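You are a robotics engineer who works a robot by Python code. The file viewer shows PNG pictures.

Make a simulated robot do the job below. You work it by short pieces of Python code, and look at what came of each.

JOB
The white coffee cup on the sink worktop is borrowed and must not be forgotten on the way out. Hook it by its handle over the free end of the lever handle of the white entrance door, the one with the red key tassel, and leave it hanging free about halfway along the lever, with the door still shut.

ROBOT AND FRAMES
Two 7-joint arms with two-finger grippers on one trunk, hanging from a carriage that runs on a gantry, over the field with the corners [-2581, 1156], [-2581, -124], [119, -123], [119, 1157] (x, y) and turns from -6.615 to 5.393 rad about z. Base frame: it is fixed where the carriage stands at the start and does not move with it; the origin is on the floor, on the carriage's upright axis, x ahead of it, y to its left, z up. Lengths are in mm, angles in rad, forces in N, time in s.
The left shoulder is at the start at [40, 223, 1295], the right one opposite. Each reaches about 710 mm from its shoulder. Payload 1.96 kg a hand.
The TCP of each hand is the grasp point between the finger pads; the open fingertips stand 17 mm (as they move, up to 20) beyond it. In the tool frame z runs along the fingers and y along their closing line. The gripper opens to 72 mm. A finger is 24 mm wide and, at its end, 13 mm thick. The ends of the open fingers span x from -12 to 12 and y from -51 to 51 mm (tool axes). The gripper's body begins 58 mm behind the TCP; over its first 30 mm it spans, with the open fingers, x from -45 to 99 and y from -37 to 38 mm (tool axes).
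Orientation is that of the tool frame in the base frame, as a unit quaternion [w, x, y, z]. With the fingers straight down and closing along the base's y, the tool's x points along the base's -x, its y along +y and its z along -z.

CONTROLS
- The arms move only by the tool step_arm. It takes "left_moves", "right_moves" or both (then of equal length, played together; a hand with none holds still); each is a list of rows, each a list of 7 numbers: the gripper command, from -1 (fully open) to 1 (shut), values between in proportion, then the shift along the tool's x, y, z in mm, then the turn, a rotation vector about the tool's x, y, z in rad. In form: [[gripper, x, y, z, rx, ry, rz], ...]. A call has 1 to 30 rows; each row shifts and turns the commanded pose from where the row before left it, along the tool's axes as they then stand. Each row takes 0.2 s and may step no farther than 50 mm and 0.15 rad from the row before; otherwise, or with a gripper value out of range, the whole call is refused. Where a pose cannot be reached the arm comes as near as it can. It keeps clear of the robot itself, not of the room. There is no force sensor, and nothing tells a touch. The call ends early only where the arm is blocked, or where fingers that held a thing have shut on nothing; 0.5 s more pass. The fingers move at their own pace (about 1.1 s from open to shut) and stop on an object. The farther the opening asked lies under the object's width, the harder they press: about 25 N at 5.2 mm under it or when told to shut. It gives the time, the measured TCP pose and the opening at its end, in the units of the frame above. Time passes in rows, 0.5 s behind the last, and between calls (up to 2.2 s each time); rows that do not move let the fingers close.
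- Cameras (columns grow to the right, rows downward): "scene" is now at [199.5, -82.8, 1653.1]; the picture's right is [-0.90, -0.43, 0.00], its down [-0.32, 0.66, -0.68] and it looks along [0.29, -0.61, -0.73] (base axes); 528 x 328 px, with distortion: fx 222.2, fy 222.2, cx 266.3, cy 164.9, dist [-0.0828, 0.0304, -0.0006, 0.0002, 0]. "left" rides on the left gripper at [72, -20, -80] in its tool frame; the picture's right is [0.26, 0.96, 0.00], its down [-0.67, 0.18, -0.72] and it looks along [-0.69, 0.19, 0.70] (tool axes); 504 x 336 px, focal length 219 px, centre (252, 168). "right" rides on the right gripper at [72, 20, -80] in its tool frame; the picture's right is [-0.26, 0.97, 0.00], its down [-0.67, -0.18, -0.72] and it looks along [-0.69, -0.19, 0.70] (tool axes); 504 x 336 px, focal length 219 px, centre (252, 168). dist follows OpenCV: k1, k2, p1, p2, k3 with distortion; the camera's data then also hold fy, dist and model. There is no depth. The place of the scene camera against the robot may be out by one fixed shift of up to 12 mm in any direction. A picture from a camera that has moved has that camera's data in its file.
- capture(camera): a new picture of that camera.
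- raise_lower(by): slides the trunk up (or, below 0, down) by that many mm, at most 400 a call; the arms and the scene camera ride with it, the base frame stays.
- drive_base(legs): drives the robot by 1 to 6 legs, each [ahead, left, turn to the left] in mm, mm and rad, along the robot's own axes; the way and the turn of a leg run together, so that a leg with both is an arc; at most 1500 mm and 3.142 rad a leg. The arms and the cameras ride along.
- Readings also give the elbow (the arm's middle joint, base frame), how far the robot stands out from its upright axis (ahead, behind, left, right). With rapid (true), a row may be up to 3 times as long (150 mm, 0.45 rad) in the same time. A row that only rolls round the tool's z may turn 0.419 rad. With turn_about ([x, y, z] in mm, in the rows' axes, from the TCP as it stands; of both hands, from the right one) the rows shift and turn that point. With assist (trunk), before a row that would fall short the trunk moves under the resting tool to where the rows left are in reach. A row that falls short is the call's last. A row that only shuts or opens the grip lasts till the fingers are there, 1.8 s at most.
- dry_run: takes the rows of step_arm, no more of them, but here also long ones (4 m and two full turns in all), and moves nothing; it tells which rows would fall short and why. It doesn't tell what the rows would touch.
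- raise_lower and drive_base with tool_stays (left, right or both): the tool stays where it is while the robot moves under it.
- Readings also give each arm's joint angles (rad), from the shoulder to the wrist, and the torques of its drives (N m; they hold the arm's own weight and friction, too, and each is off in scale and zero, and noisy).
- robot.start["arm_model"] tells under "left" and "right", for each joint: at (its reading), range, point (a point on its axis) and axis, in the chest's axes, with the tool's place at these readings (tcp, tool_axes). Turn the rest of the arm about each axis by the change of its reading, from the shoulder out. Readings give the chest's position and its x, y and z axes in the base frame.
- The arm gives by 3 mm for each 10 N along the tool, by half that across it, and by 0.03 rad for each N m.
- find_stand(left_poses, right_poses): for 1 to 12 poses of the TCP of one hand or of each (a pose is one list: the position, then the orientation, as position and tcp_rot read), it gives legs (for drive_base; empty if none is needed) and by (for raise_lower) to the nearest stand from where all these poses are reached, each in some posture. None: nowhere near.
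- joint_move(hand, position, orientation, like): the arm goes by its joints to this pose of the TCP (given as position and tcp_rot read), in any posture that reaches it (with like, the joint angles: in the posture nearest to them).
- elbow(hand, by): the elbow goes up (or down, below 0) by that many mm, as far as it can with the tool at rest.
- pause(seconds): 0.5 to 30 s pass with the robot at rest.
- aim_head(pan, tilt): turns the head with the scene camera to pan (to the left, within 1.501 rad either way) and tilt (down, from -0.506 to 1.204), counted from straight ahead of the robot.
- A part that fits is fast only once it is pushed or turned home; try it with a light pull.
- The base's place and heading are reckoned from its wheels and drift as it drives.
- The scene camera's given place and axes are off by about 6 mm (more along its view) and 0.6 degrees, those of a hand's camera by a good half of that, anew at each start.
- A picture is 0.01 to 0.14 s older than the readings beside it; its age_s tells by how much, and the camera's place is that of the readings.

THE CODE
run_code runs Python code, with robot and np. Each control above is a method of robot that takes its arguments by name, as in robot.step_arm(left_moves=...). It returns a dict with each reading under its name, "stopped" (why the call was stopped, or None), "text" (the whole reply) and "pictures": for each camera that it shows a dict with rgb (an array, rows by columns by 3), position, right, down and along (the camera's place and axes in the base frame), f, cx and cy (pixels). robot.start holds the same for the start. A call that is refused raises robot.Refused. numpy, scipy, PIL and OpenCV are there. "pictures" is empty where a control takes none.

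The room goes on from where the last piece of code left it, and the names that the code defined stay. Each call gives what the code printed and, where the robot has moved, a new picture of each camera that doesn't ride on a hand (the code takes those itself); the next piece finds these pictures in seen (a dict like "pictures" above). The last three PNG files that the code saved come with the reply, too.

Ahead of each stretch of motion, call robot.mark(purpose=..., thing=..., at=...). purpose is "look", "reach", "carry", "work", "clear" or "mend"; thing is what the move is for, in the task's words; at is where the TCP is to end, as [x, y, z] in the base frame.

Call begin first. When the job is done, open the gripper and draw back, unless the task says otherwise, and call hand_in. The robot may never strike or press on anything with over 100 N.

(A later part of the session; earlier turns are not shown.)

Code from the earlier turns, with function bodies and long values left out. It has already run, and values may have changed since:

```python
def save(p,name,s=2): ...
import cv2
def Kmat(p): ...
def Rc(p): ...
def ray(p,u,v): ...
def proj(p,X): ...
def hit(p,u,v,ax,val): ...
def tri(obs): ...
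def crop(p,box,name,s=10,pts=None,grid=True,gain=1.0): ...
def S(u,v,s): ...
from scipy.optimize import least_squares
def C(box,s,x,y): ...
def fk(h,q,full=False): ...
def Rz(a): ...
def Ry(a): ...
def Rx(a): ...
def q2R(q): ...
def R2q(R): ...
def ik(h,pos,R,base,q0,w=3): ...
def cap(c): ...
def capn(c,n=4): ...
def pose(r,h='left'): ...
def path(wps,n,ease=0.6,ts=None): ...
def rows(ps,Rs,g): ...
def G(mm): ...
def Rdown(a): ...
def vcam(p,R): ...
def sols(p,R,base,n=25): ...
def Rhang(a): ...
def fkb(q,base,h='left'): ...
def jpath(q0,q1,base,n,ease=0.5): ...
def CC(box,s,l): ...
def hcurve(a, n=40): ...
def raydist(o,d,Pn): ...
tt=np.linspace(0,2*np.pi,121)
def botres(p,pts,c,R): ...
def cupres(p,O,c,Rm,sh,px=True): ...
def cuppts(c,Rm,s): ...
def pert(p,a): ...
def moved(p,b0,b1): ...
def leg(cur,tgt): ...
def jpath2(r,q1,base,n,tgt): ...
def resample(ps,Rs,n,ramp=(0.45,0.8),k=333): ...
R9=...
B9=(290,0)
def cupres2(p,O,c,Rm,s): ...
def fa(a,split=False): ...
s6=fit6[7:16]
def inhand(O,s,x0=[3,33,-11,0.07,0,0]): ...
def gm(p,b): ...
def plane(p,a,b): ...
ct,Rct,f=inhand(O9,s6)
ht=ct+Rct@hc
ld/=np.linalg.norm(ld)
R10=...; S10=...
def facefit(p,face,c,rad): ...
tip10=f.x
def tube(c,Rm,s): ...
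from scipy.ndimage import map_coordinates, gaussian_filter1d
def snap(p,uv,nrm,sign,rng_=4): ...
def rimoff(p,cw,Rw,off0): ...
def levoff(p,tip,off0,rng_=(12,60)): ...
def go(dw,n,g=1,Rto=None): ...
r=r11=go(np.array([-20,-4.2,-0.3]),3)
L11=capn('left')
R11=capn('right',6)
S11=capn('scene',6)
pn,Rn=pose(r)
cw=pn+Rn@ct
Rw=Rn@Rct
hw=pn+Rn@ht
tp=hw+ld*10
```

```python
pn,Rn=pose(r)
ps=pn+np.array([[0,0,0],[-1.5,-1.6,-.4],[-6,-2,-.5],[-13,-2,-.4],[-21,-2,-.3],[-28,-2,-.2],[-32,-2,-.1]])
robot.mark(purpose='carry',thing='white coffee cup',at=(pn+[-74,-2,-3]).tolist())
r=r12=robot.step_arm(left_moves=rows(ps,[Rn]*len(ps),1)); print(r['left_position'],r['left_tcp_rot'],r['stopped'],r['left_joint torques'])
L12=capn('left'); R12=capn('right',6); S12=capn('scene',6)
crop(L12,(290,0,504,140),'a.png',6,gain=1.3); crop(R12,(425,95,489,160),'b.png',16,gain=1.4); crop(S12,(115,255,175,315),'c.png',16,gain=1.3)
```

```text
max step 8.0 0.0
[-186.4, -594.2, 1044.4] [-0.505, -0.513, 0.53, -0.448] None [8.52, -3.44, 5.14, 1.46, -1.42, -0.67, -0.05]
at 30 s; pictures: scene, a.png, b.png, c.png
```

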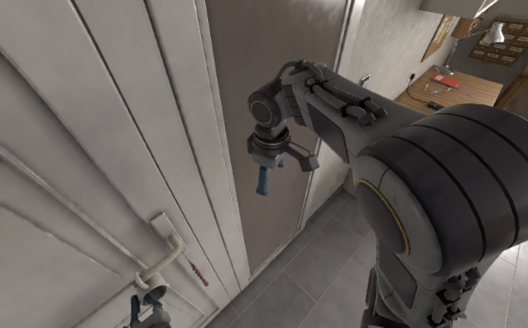

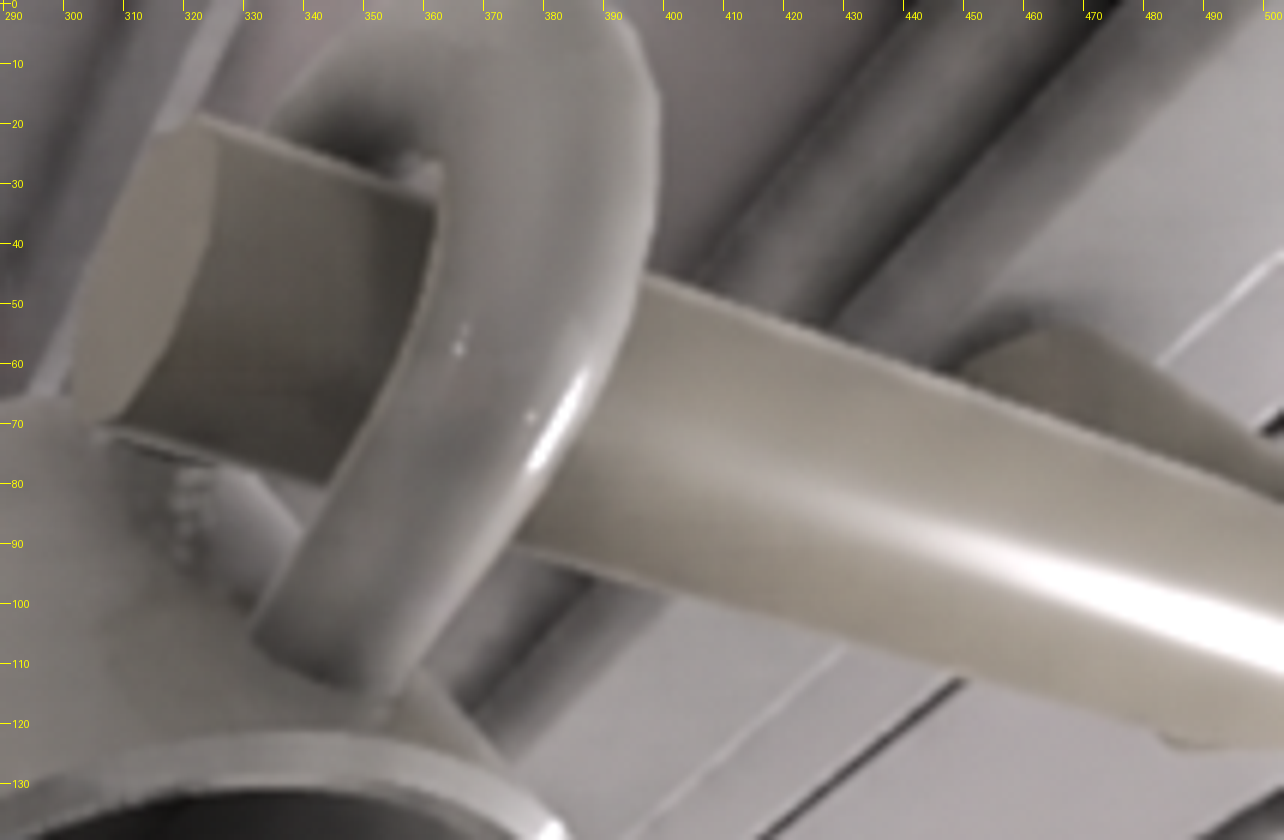

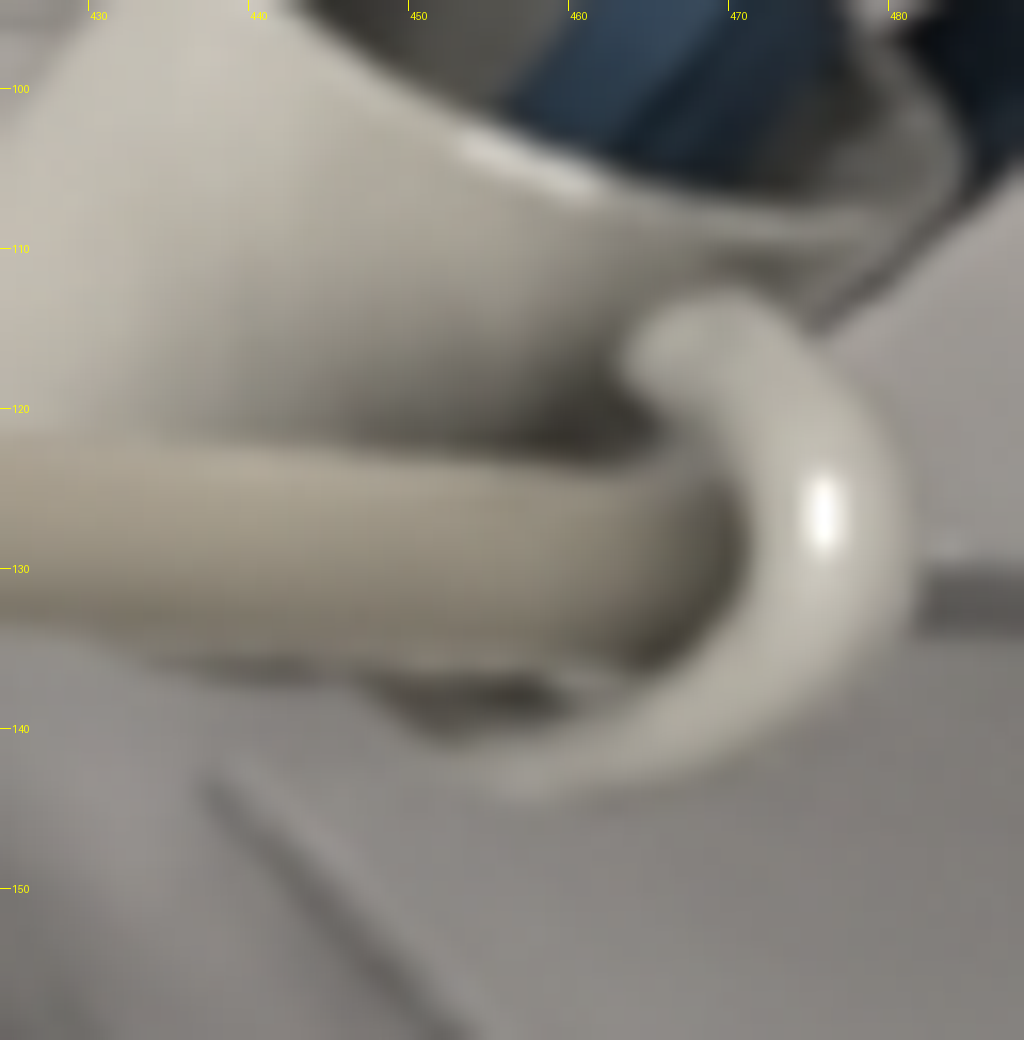

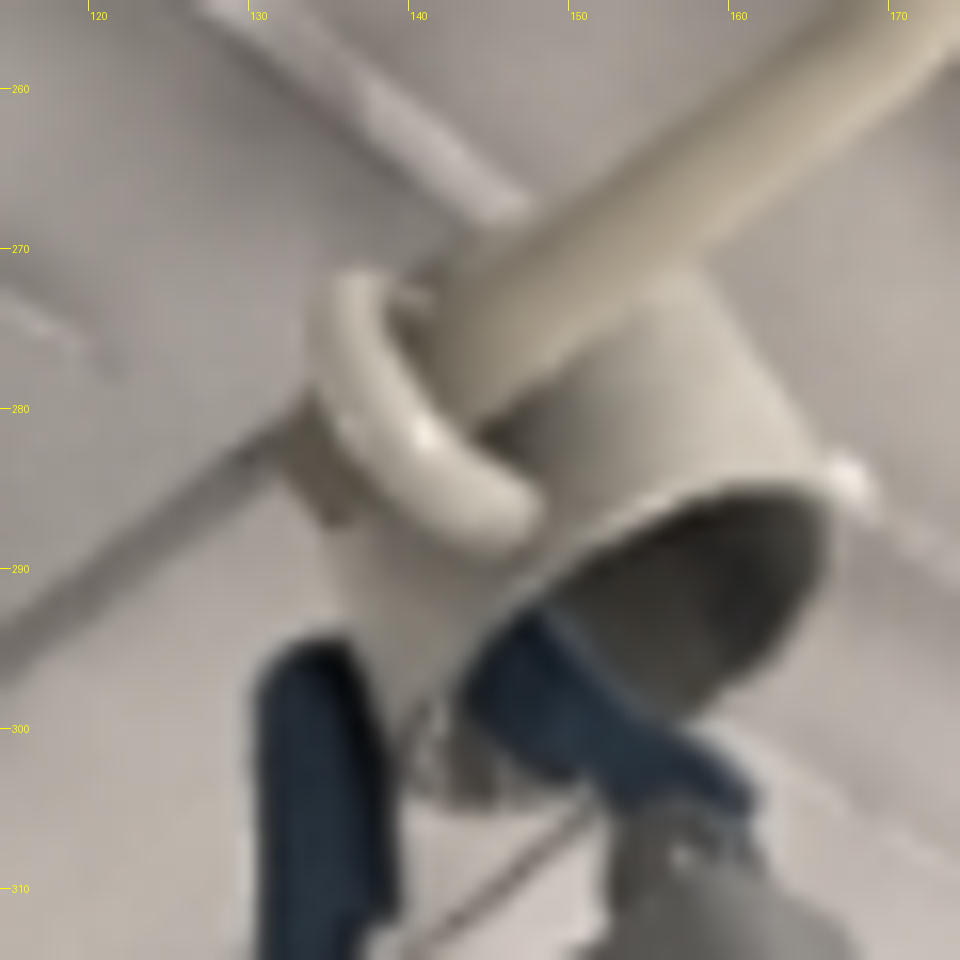

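```python
pn,Rn=pose(r)
ps=pn+np.array([[0,0,0],[-5,0,0],[-14,0,0],[-24,0,0],[-33,0,0],[-40,0,-.3],[-43.5,0,-1.5],[-44,0,-3]])
r=r13=robot.step_arm(left_moves=rows(ps,[Rn]*len(ps),1)); print(r['left_position'],r['left_tcp_rot'],r['stopped'],r['left_joint torques'],r['left_joint angles'])
L13=capn('left'); R13=capn('right',6); S13=capn('scene',6)
crop(L13,(150,0,504,240),'a.png',4,gain=1.3); crop(R13,(360,65,490,160),'b.png',8,gain=1.4); crop(S13,(120,225,210,315),'c.png',11,gain=1.3)
```

```text
max step 10.0 0.0
[-229.4, -593.6, 1044.0] [-0.506, -0.515, 0.528, -0.448] None [7.24, -5.47, 3.82, 1.91, -0.68, -0.65, -0.15] [0.892, 0.073, 1.41, 1.248, -0.773, 0.613, 0.974]
at 32 s; pictures: scene, a.png, b.png, c.png
```

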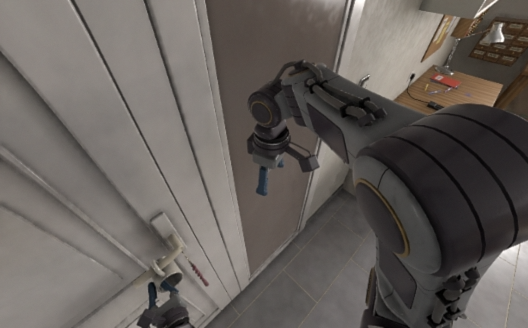

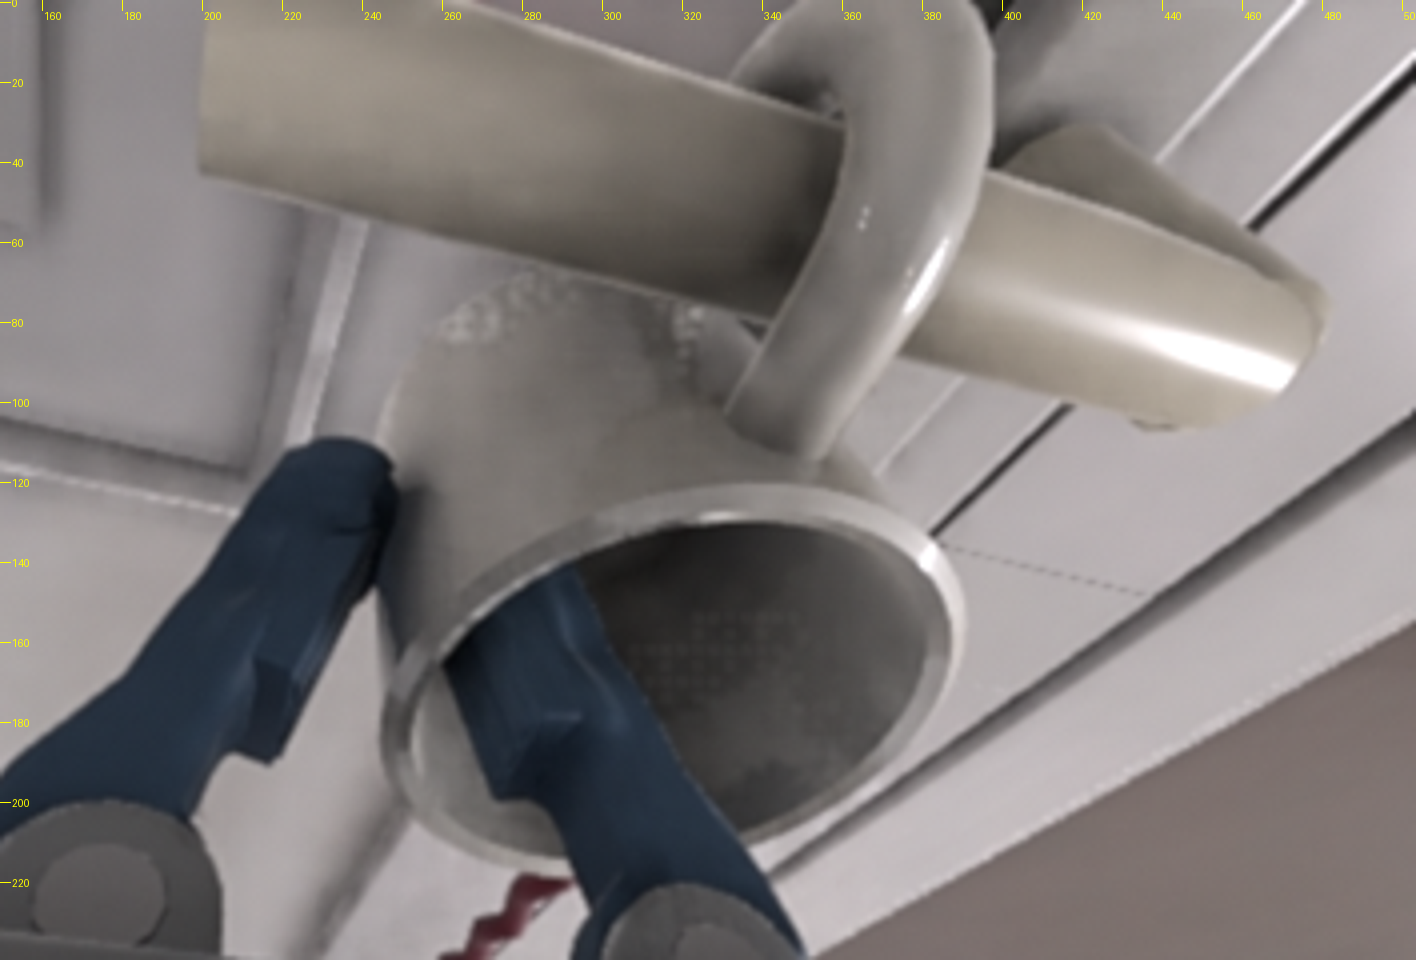

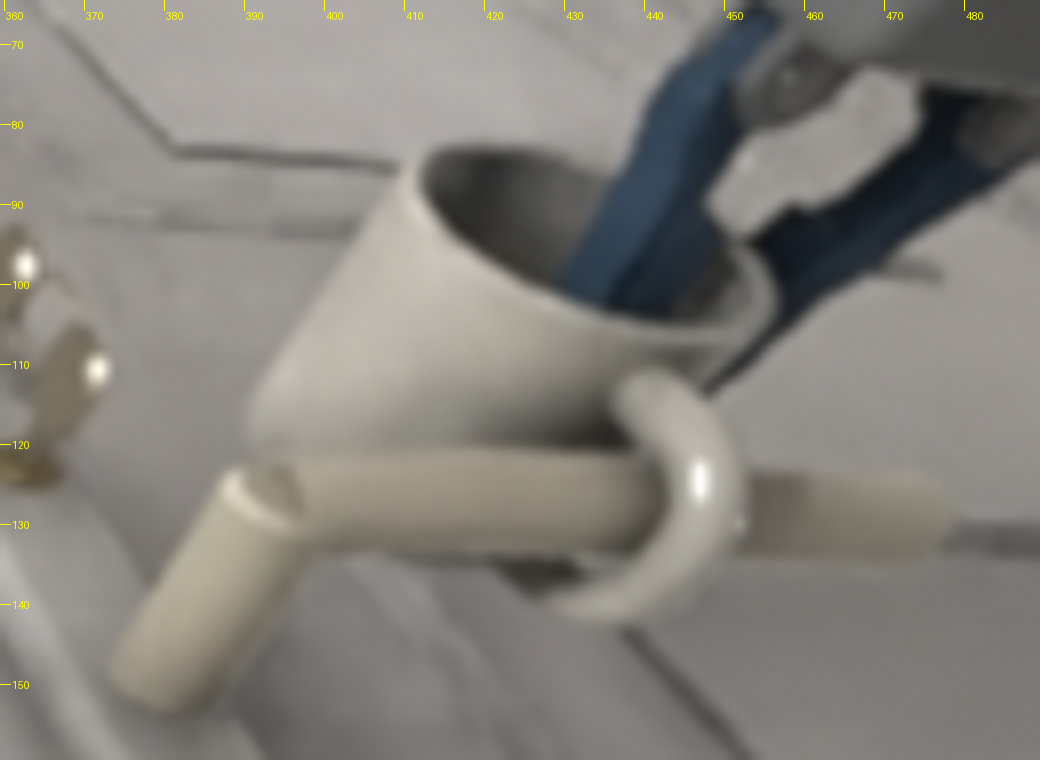

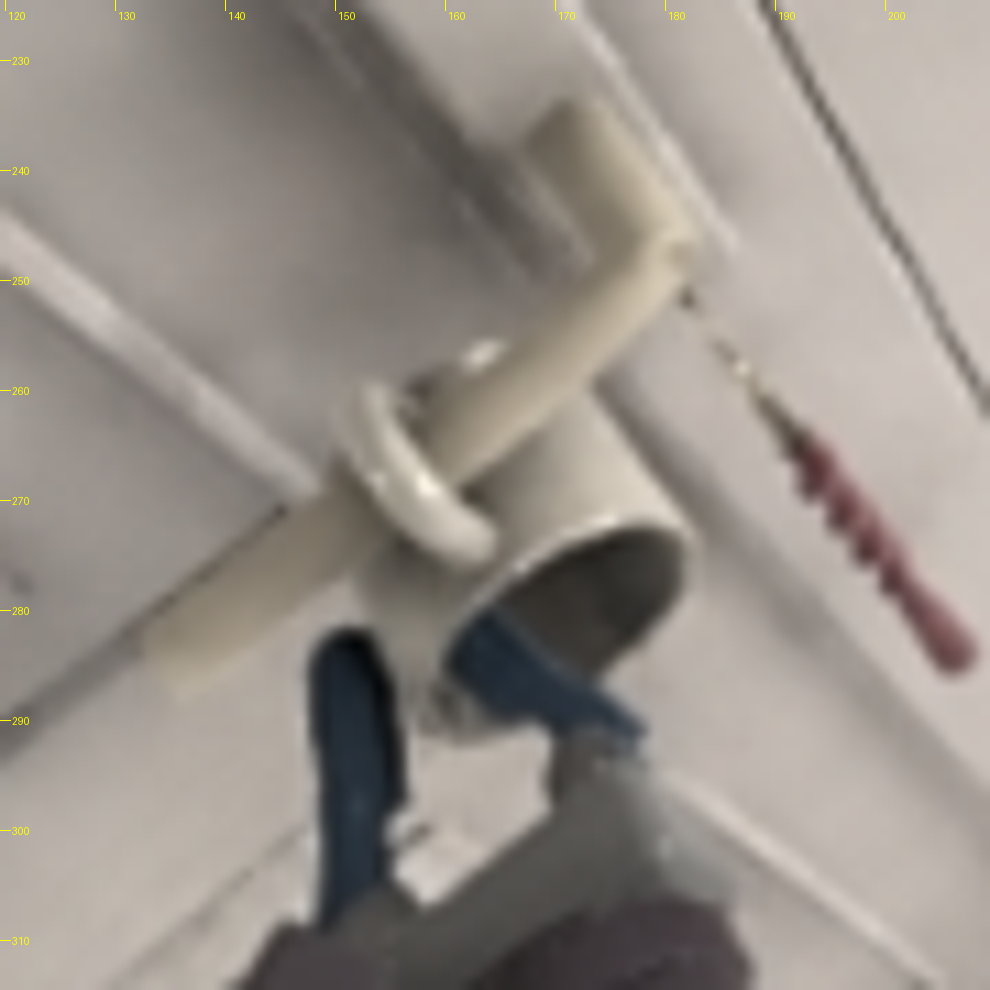

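```python
pn,Rn=pose(r)
robot.mark(purpose='clear',thing='white coffee cup',at=(pn+[10,120,10]).tolist())
r=r14=robot.step_arm(left_moves=[[G(30),0,0,0,0,0,0]]); print(r['left_position'],r['left_opening'],r['stopped'],r['left_joint torques'])
L14=capn('left'); R14=capn('right',4); S14=capn('scene',4)
crop(L14,(150,0,504,240),'a.png',4,gain=1.3); crop(R14,(360,65,490,160),'b.png',8,gain=1.4); crop(S14,(120,225,210,315),'c.png',11,gain=1.3)
```

```text
[-230.6, -593.0, 1041.4] 29.7 None [8.99, -4.08, 4.77, 1.81, -1.38, -0.65, -0.05]
at 34 s; pictures: scene, a.png, b.png, c.png
```

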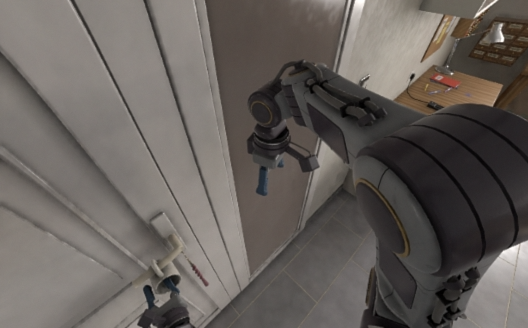

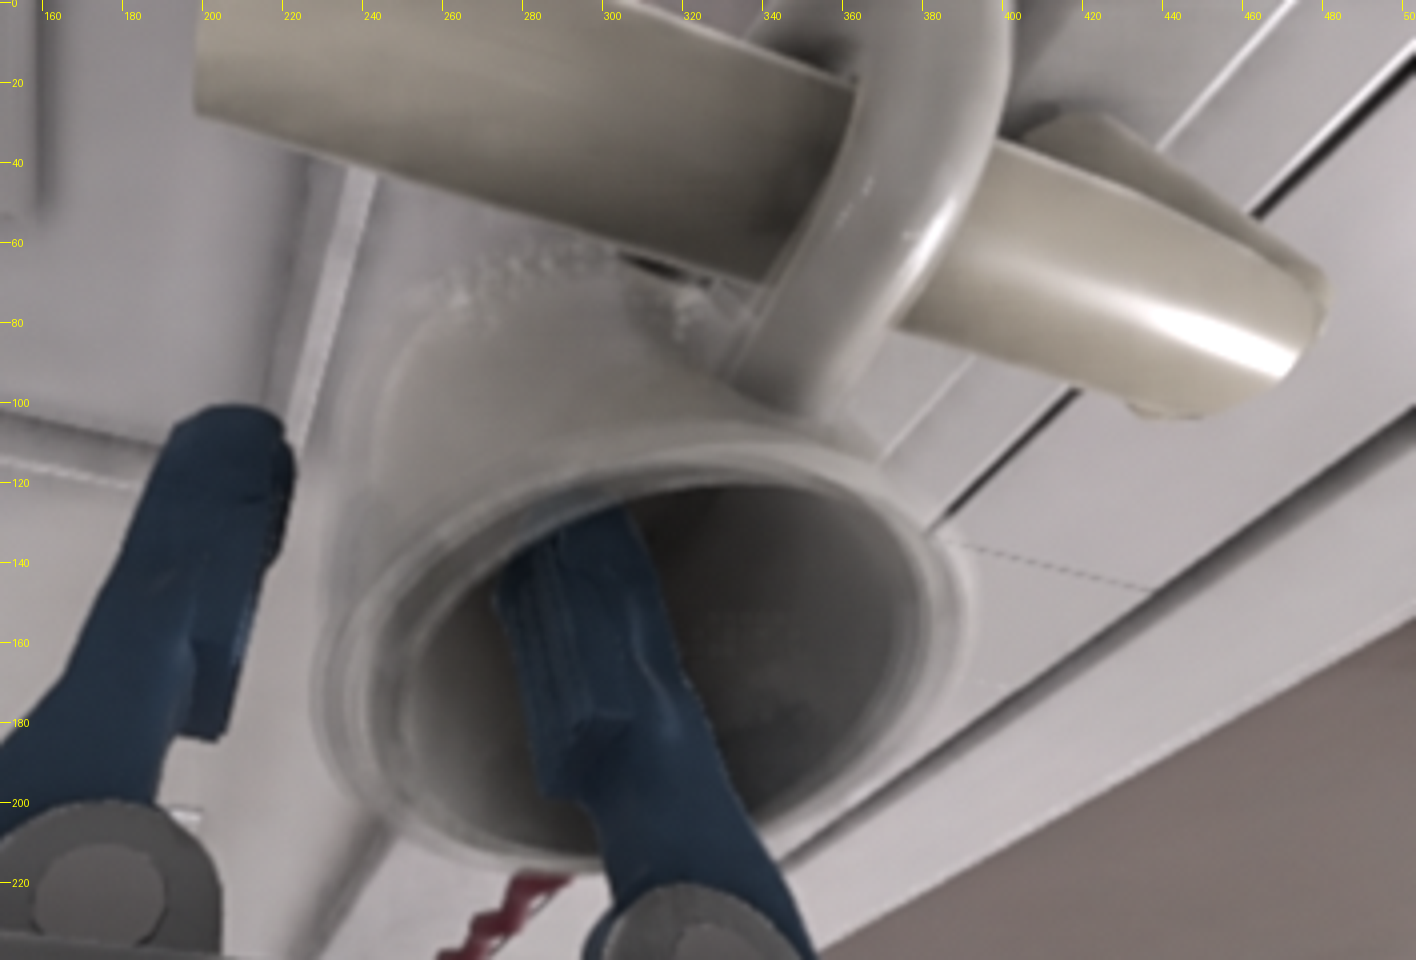

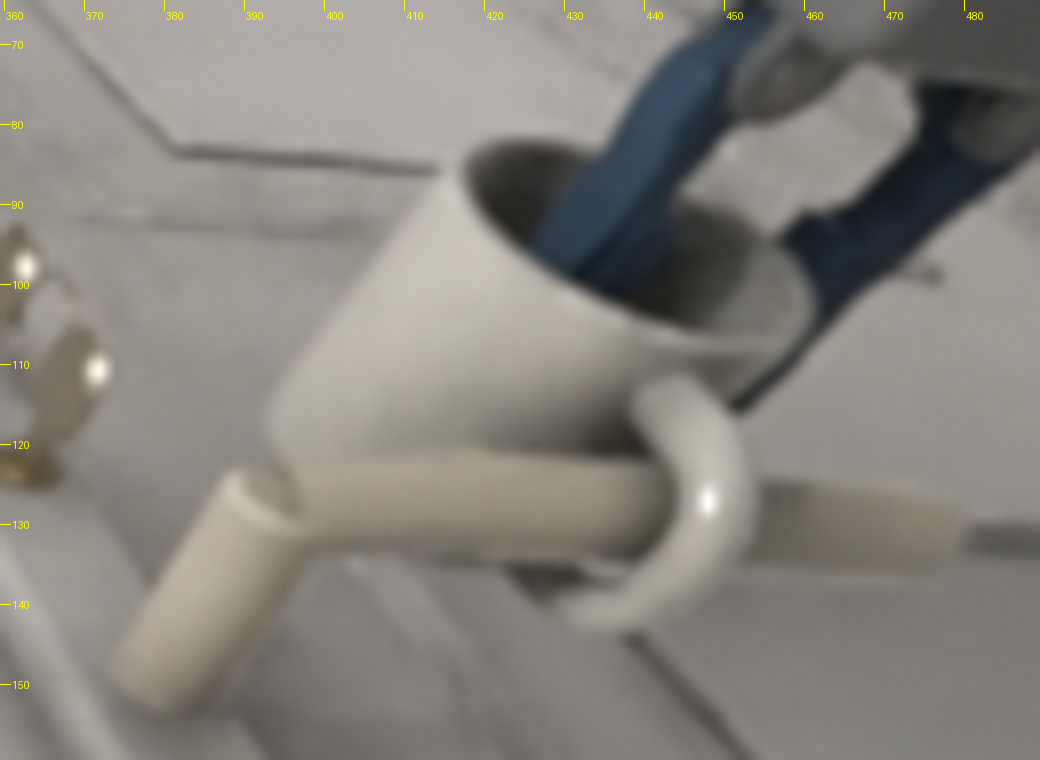

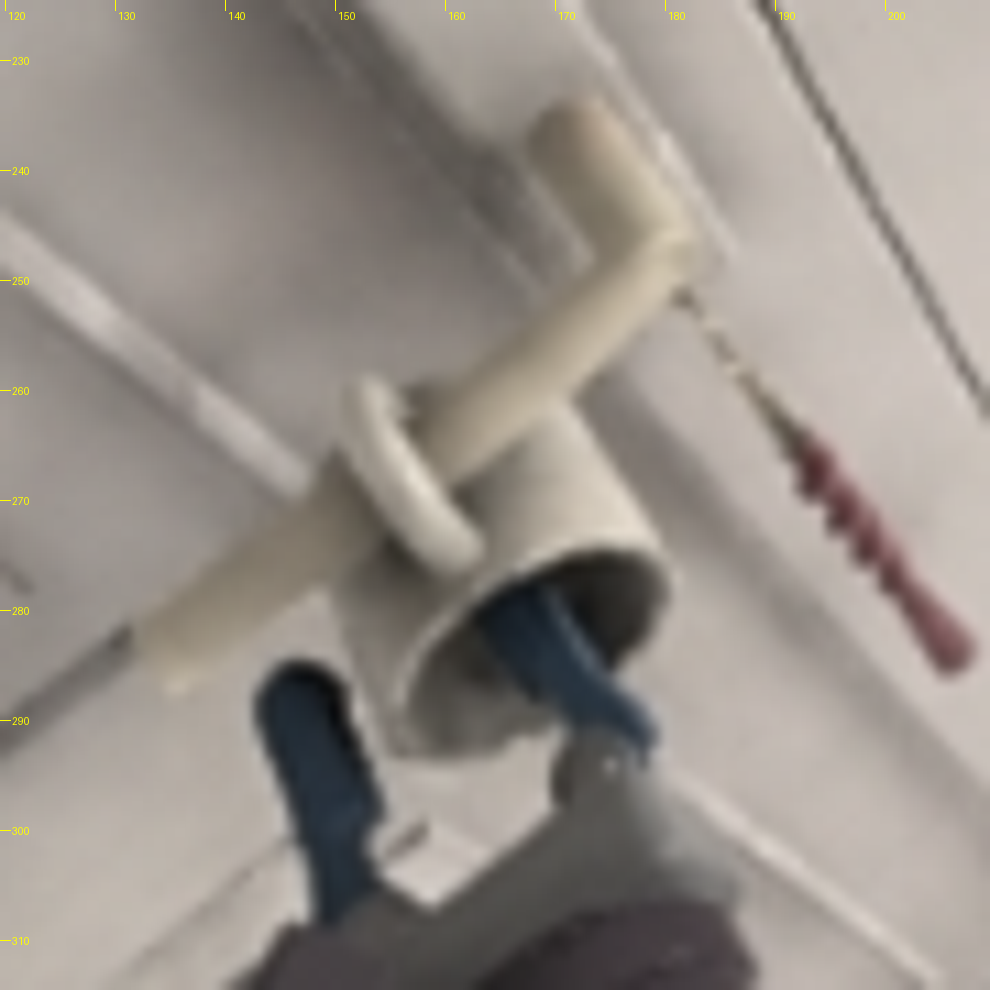

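```python
pn,Rn=pose(r)
ps,Rs=path([(pn,Rn),(pn+[3,50,6],Rn),(pn+[25,125,12],Rn)],9)
g=[G(30) if p[1]-pn[1]<60 else -1 for p in ps[:-1]]
rw=rows(ps,Rs,g); d=robot.dry_run(left_moves=rw)['text']; print(d)
if d.startswith('every'):
    robot.mark(purpose='clear',thing='white coffee cup',at=ps[-1].tolist())
    r=r15=robot.step_arm(left_moves=rw); print(r['left_position'],r['left_opening'],r['stopped'])
    L15=cap('left'); R15=cap('right'); S15=cap('scene')
    save(L15,'a.png',2); crop(R15,(360,65,490,160),'b.png',8,gain=1.4); crop(S15,(120,225,210,315),'c.png',11,gain=1.3)
```

```text
max step 19.0 0.0
every row is in reach
[-206.3, -469.5, 1054.9] 71.9 None
at 36 s; pictures: scene, a.png, b.png, c.png
```

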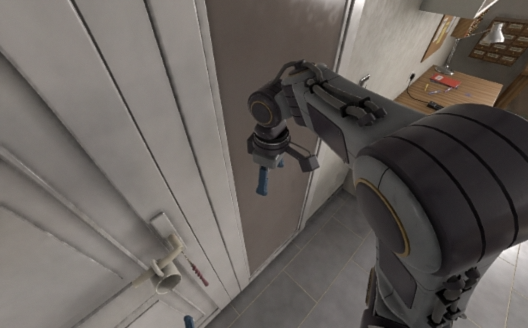

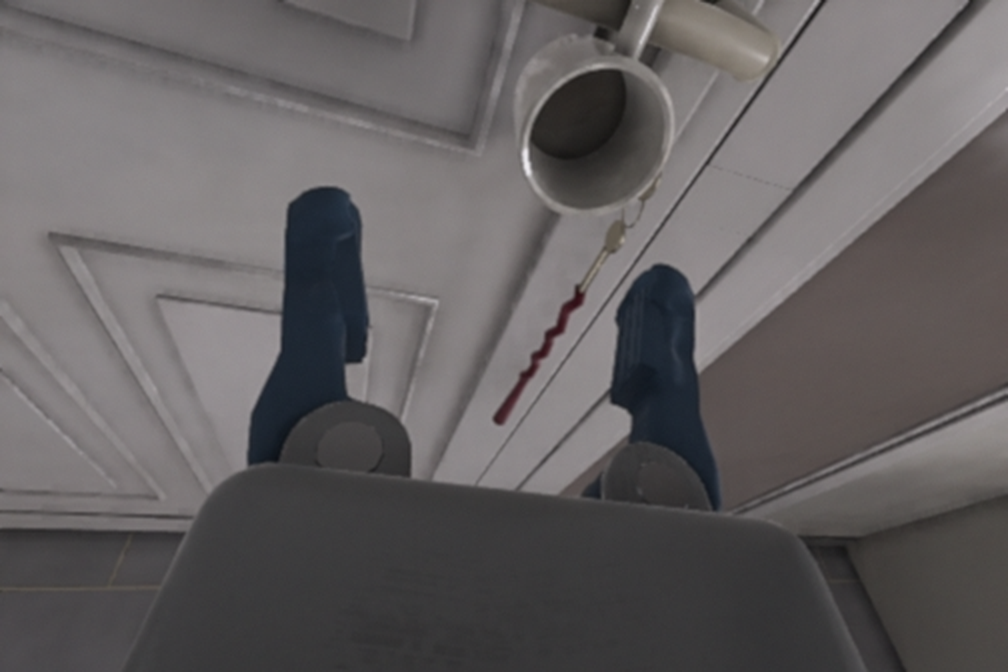

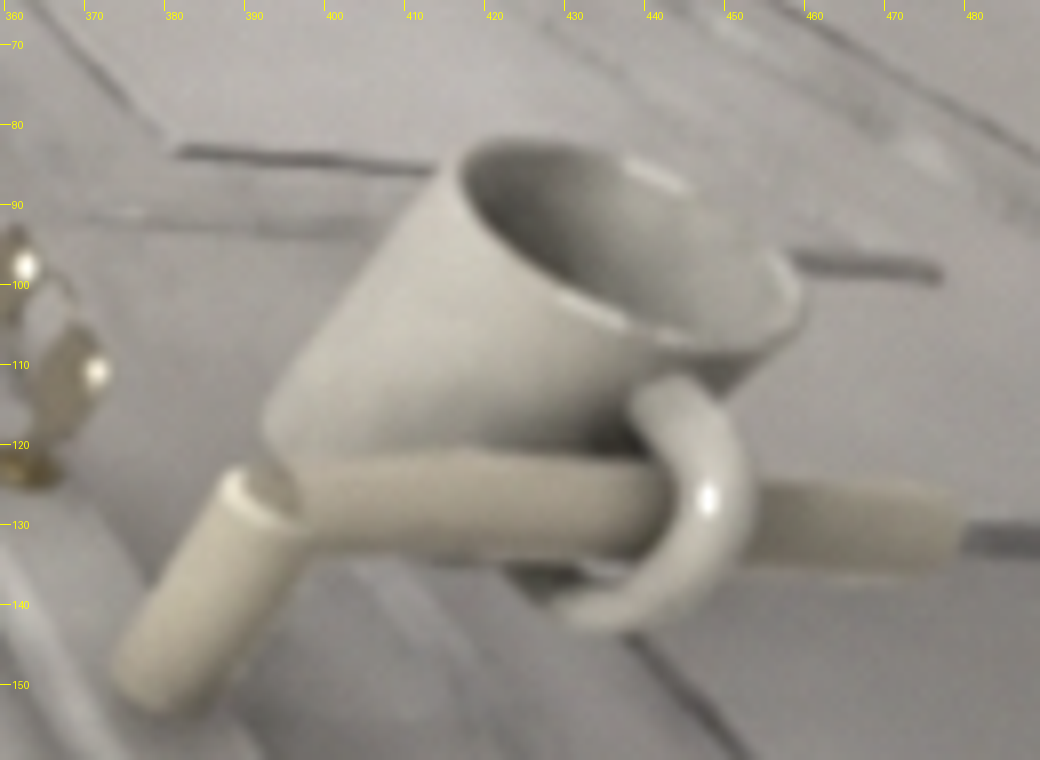

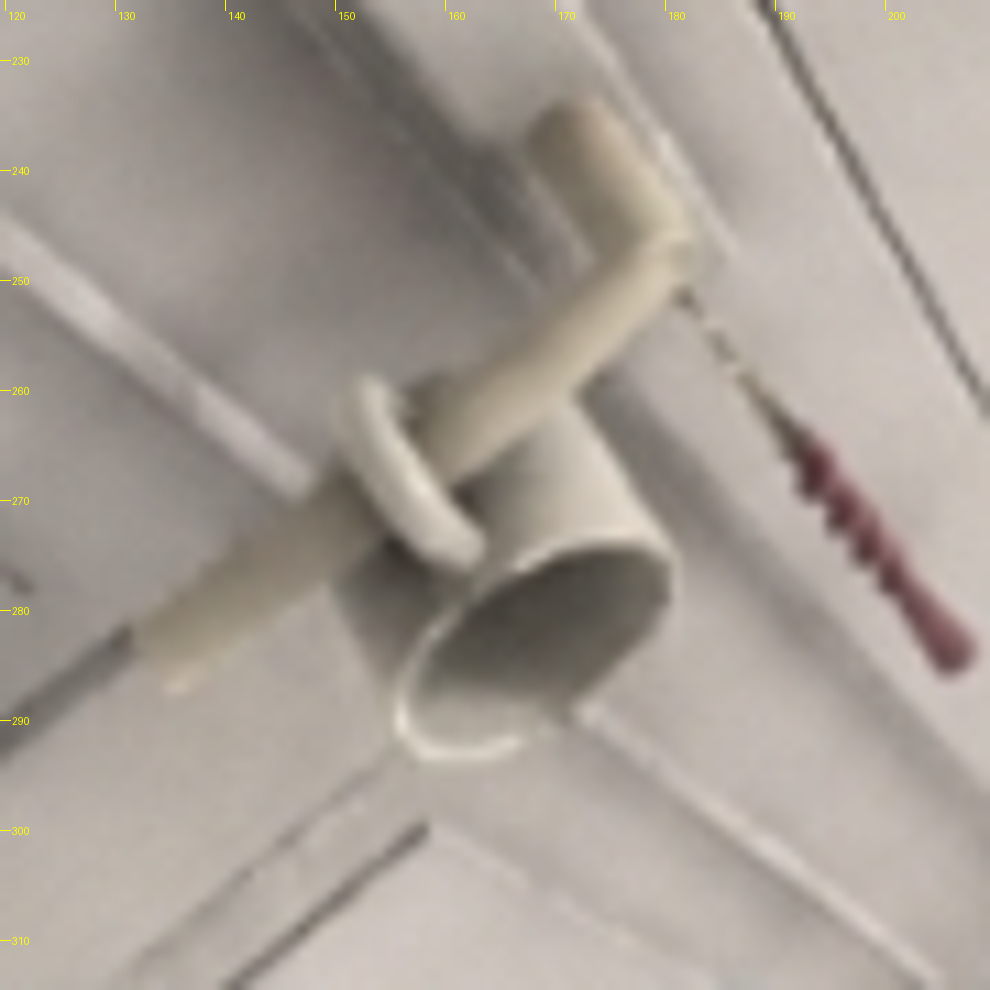

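```python
robot.pause(seconds=4)
La=[cap('left') for _ in range(4)]; R16=capn('right',4); S16=capn('scene',4)
def shift(a,b,box):
    A=a['rgb'].mean(2).astype(np.float32)[box[1]:box[3],box[0]:box[2]];B=b['rgb'].mean(2).astype(np.float32)[box[1]:box[3],box[0]:box[2]]
    return cv2.findTransformECC(A,B,np.eye(2,3,dtype=np.float32),cv2.MOTION_TRANSLATION)[1][:,2]
print('sway px',[shift(La[0],x,(250,20,345,112)) for x in La[1:]])
print('handle creep px',shift(R15,R16,(432,115,460,145)),'door plate px',shift(R9,R16,(380,170,430,210)))
xs=[hit(S16,*C((120,225),11,*q),2,z)[0] for q,z in [((150,662),1106),((648,240),1106),((405,465),1122)]]
print(xs,'fraction from tip',(xs[2]-xs[0])/(xs[1]-xs[0]))
save(La[-1],'a.png',2); crop(S16,(120,225,210,315),'c.png',11,gain=1.3)
```

```text
sway px [array([-0.002,  0.01 ], dtype=float32), array([-0.002,  0.01 ], dtype=float32), array([-0.002,  0.006], dtype=float32)]
handle creep px [ 0.141 -0.033] door plate px [-0.067  0.032]
[np.float64(-204.97769050996953), np.float64(-330.10567896532183), np.float64(-265.9242233809779)] fraction from tip 0.48707354464309205
at 40 s; pictures: scene, a.png, c.png
```

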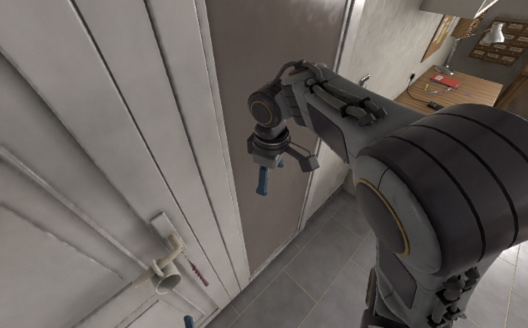

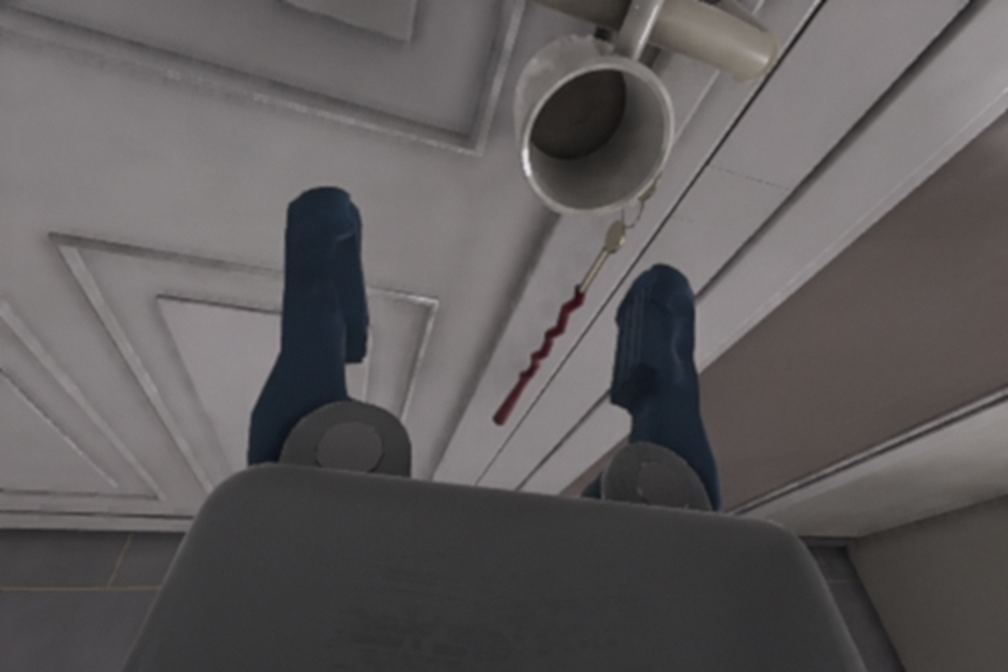

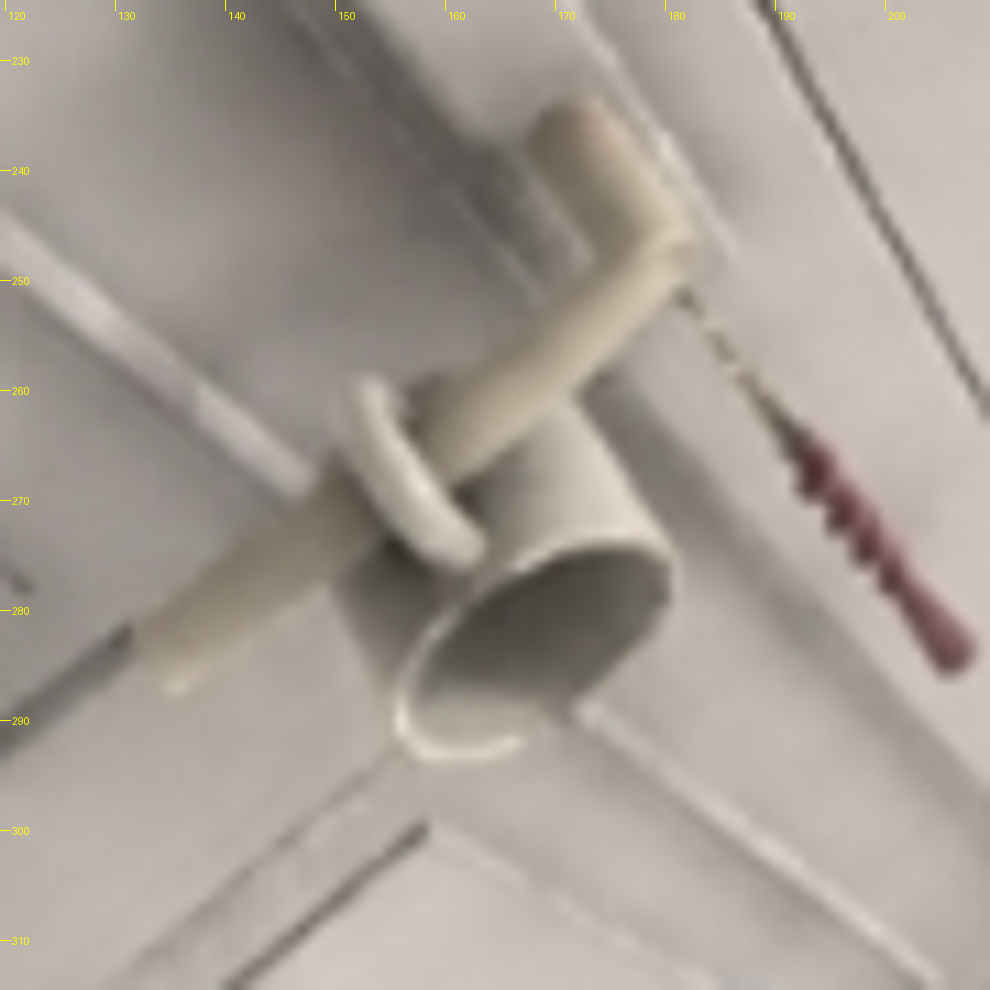

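Request:
hand_in()

```text
Handed in.
```

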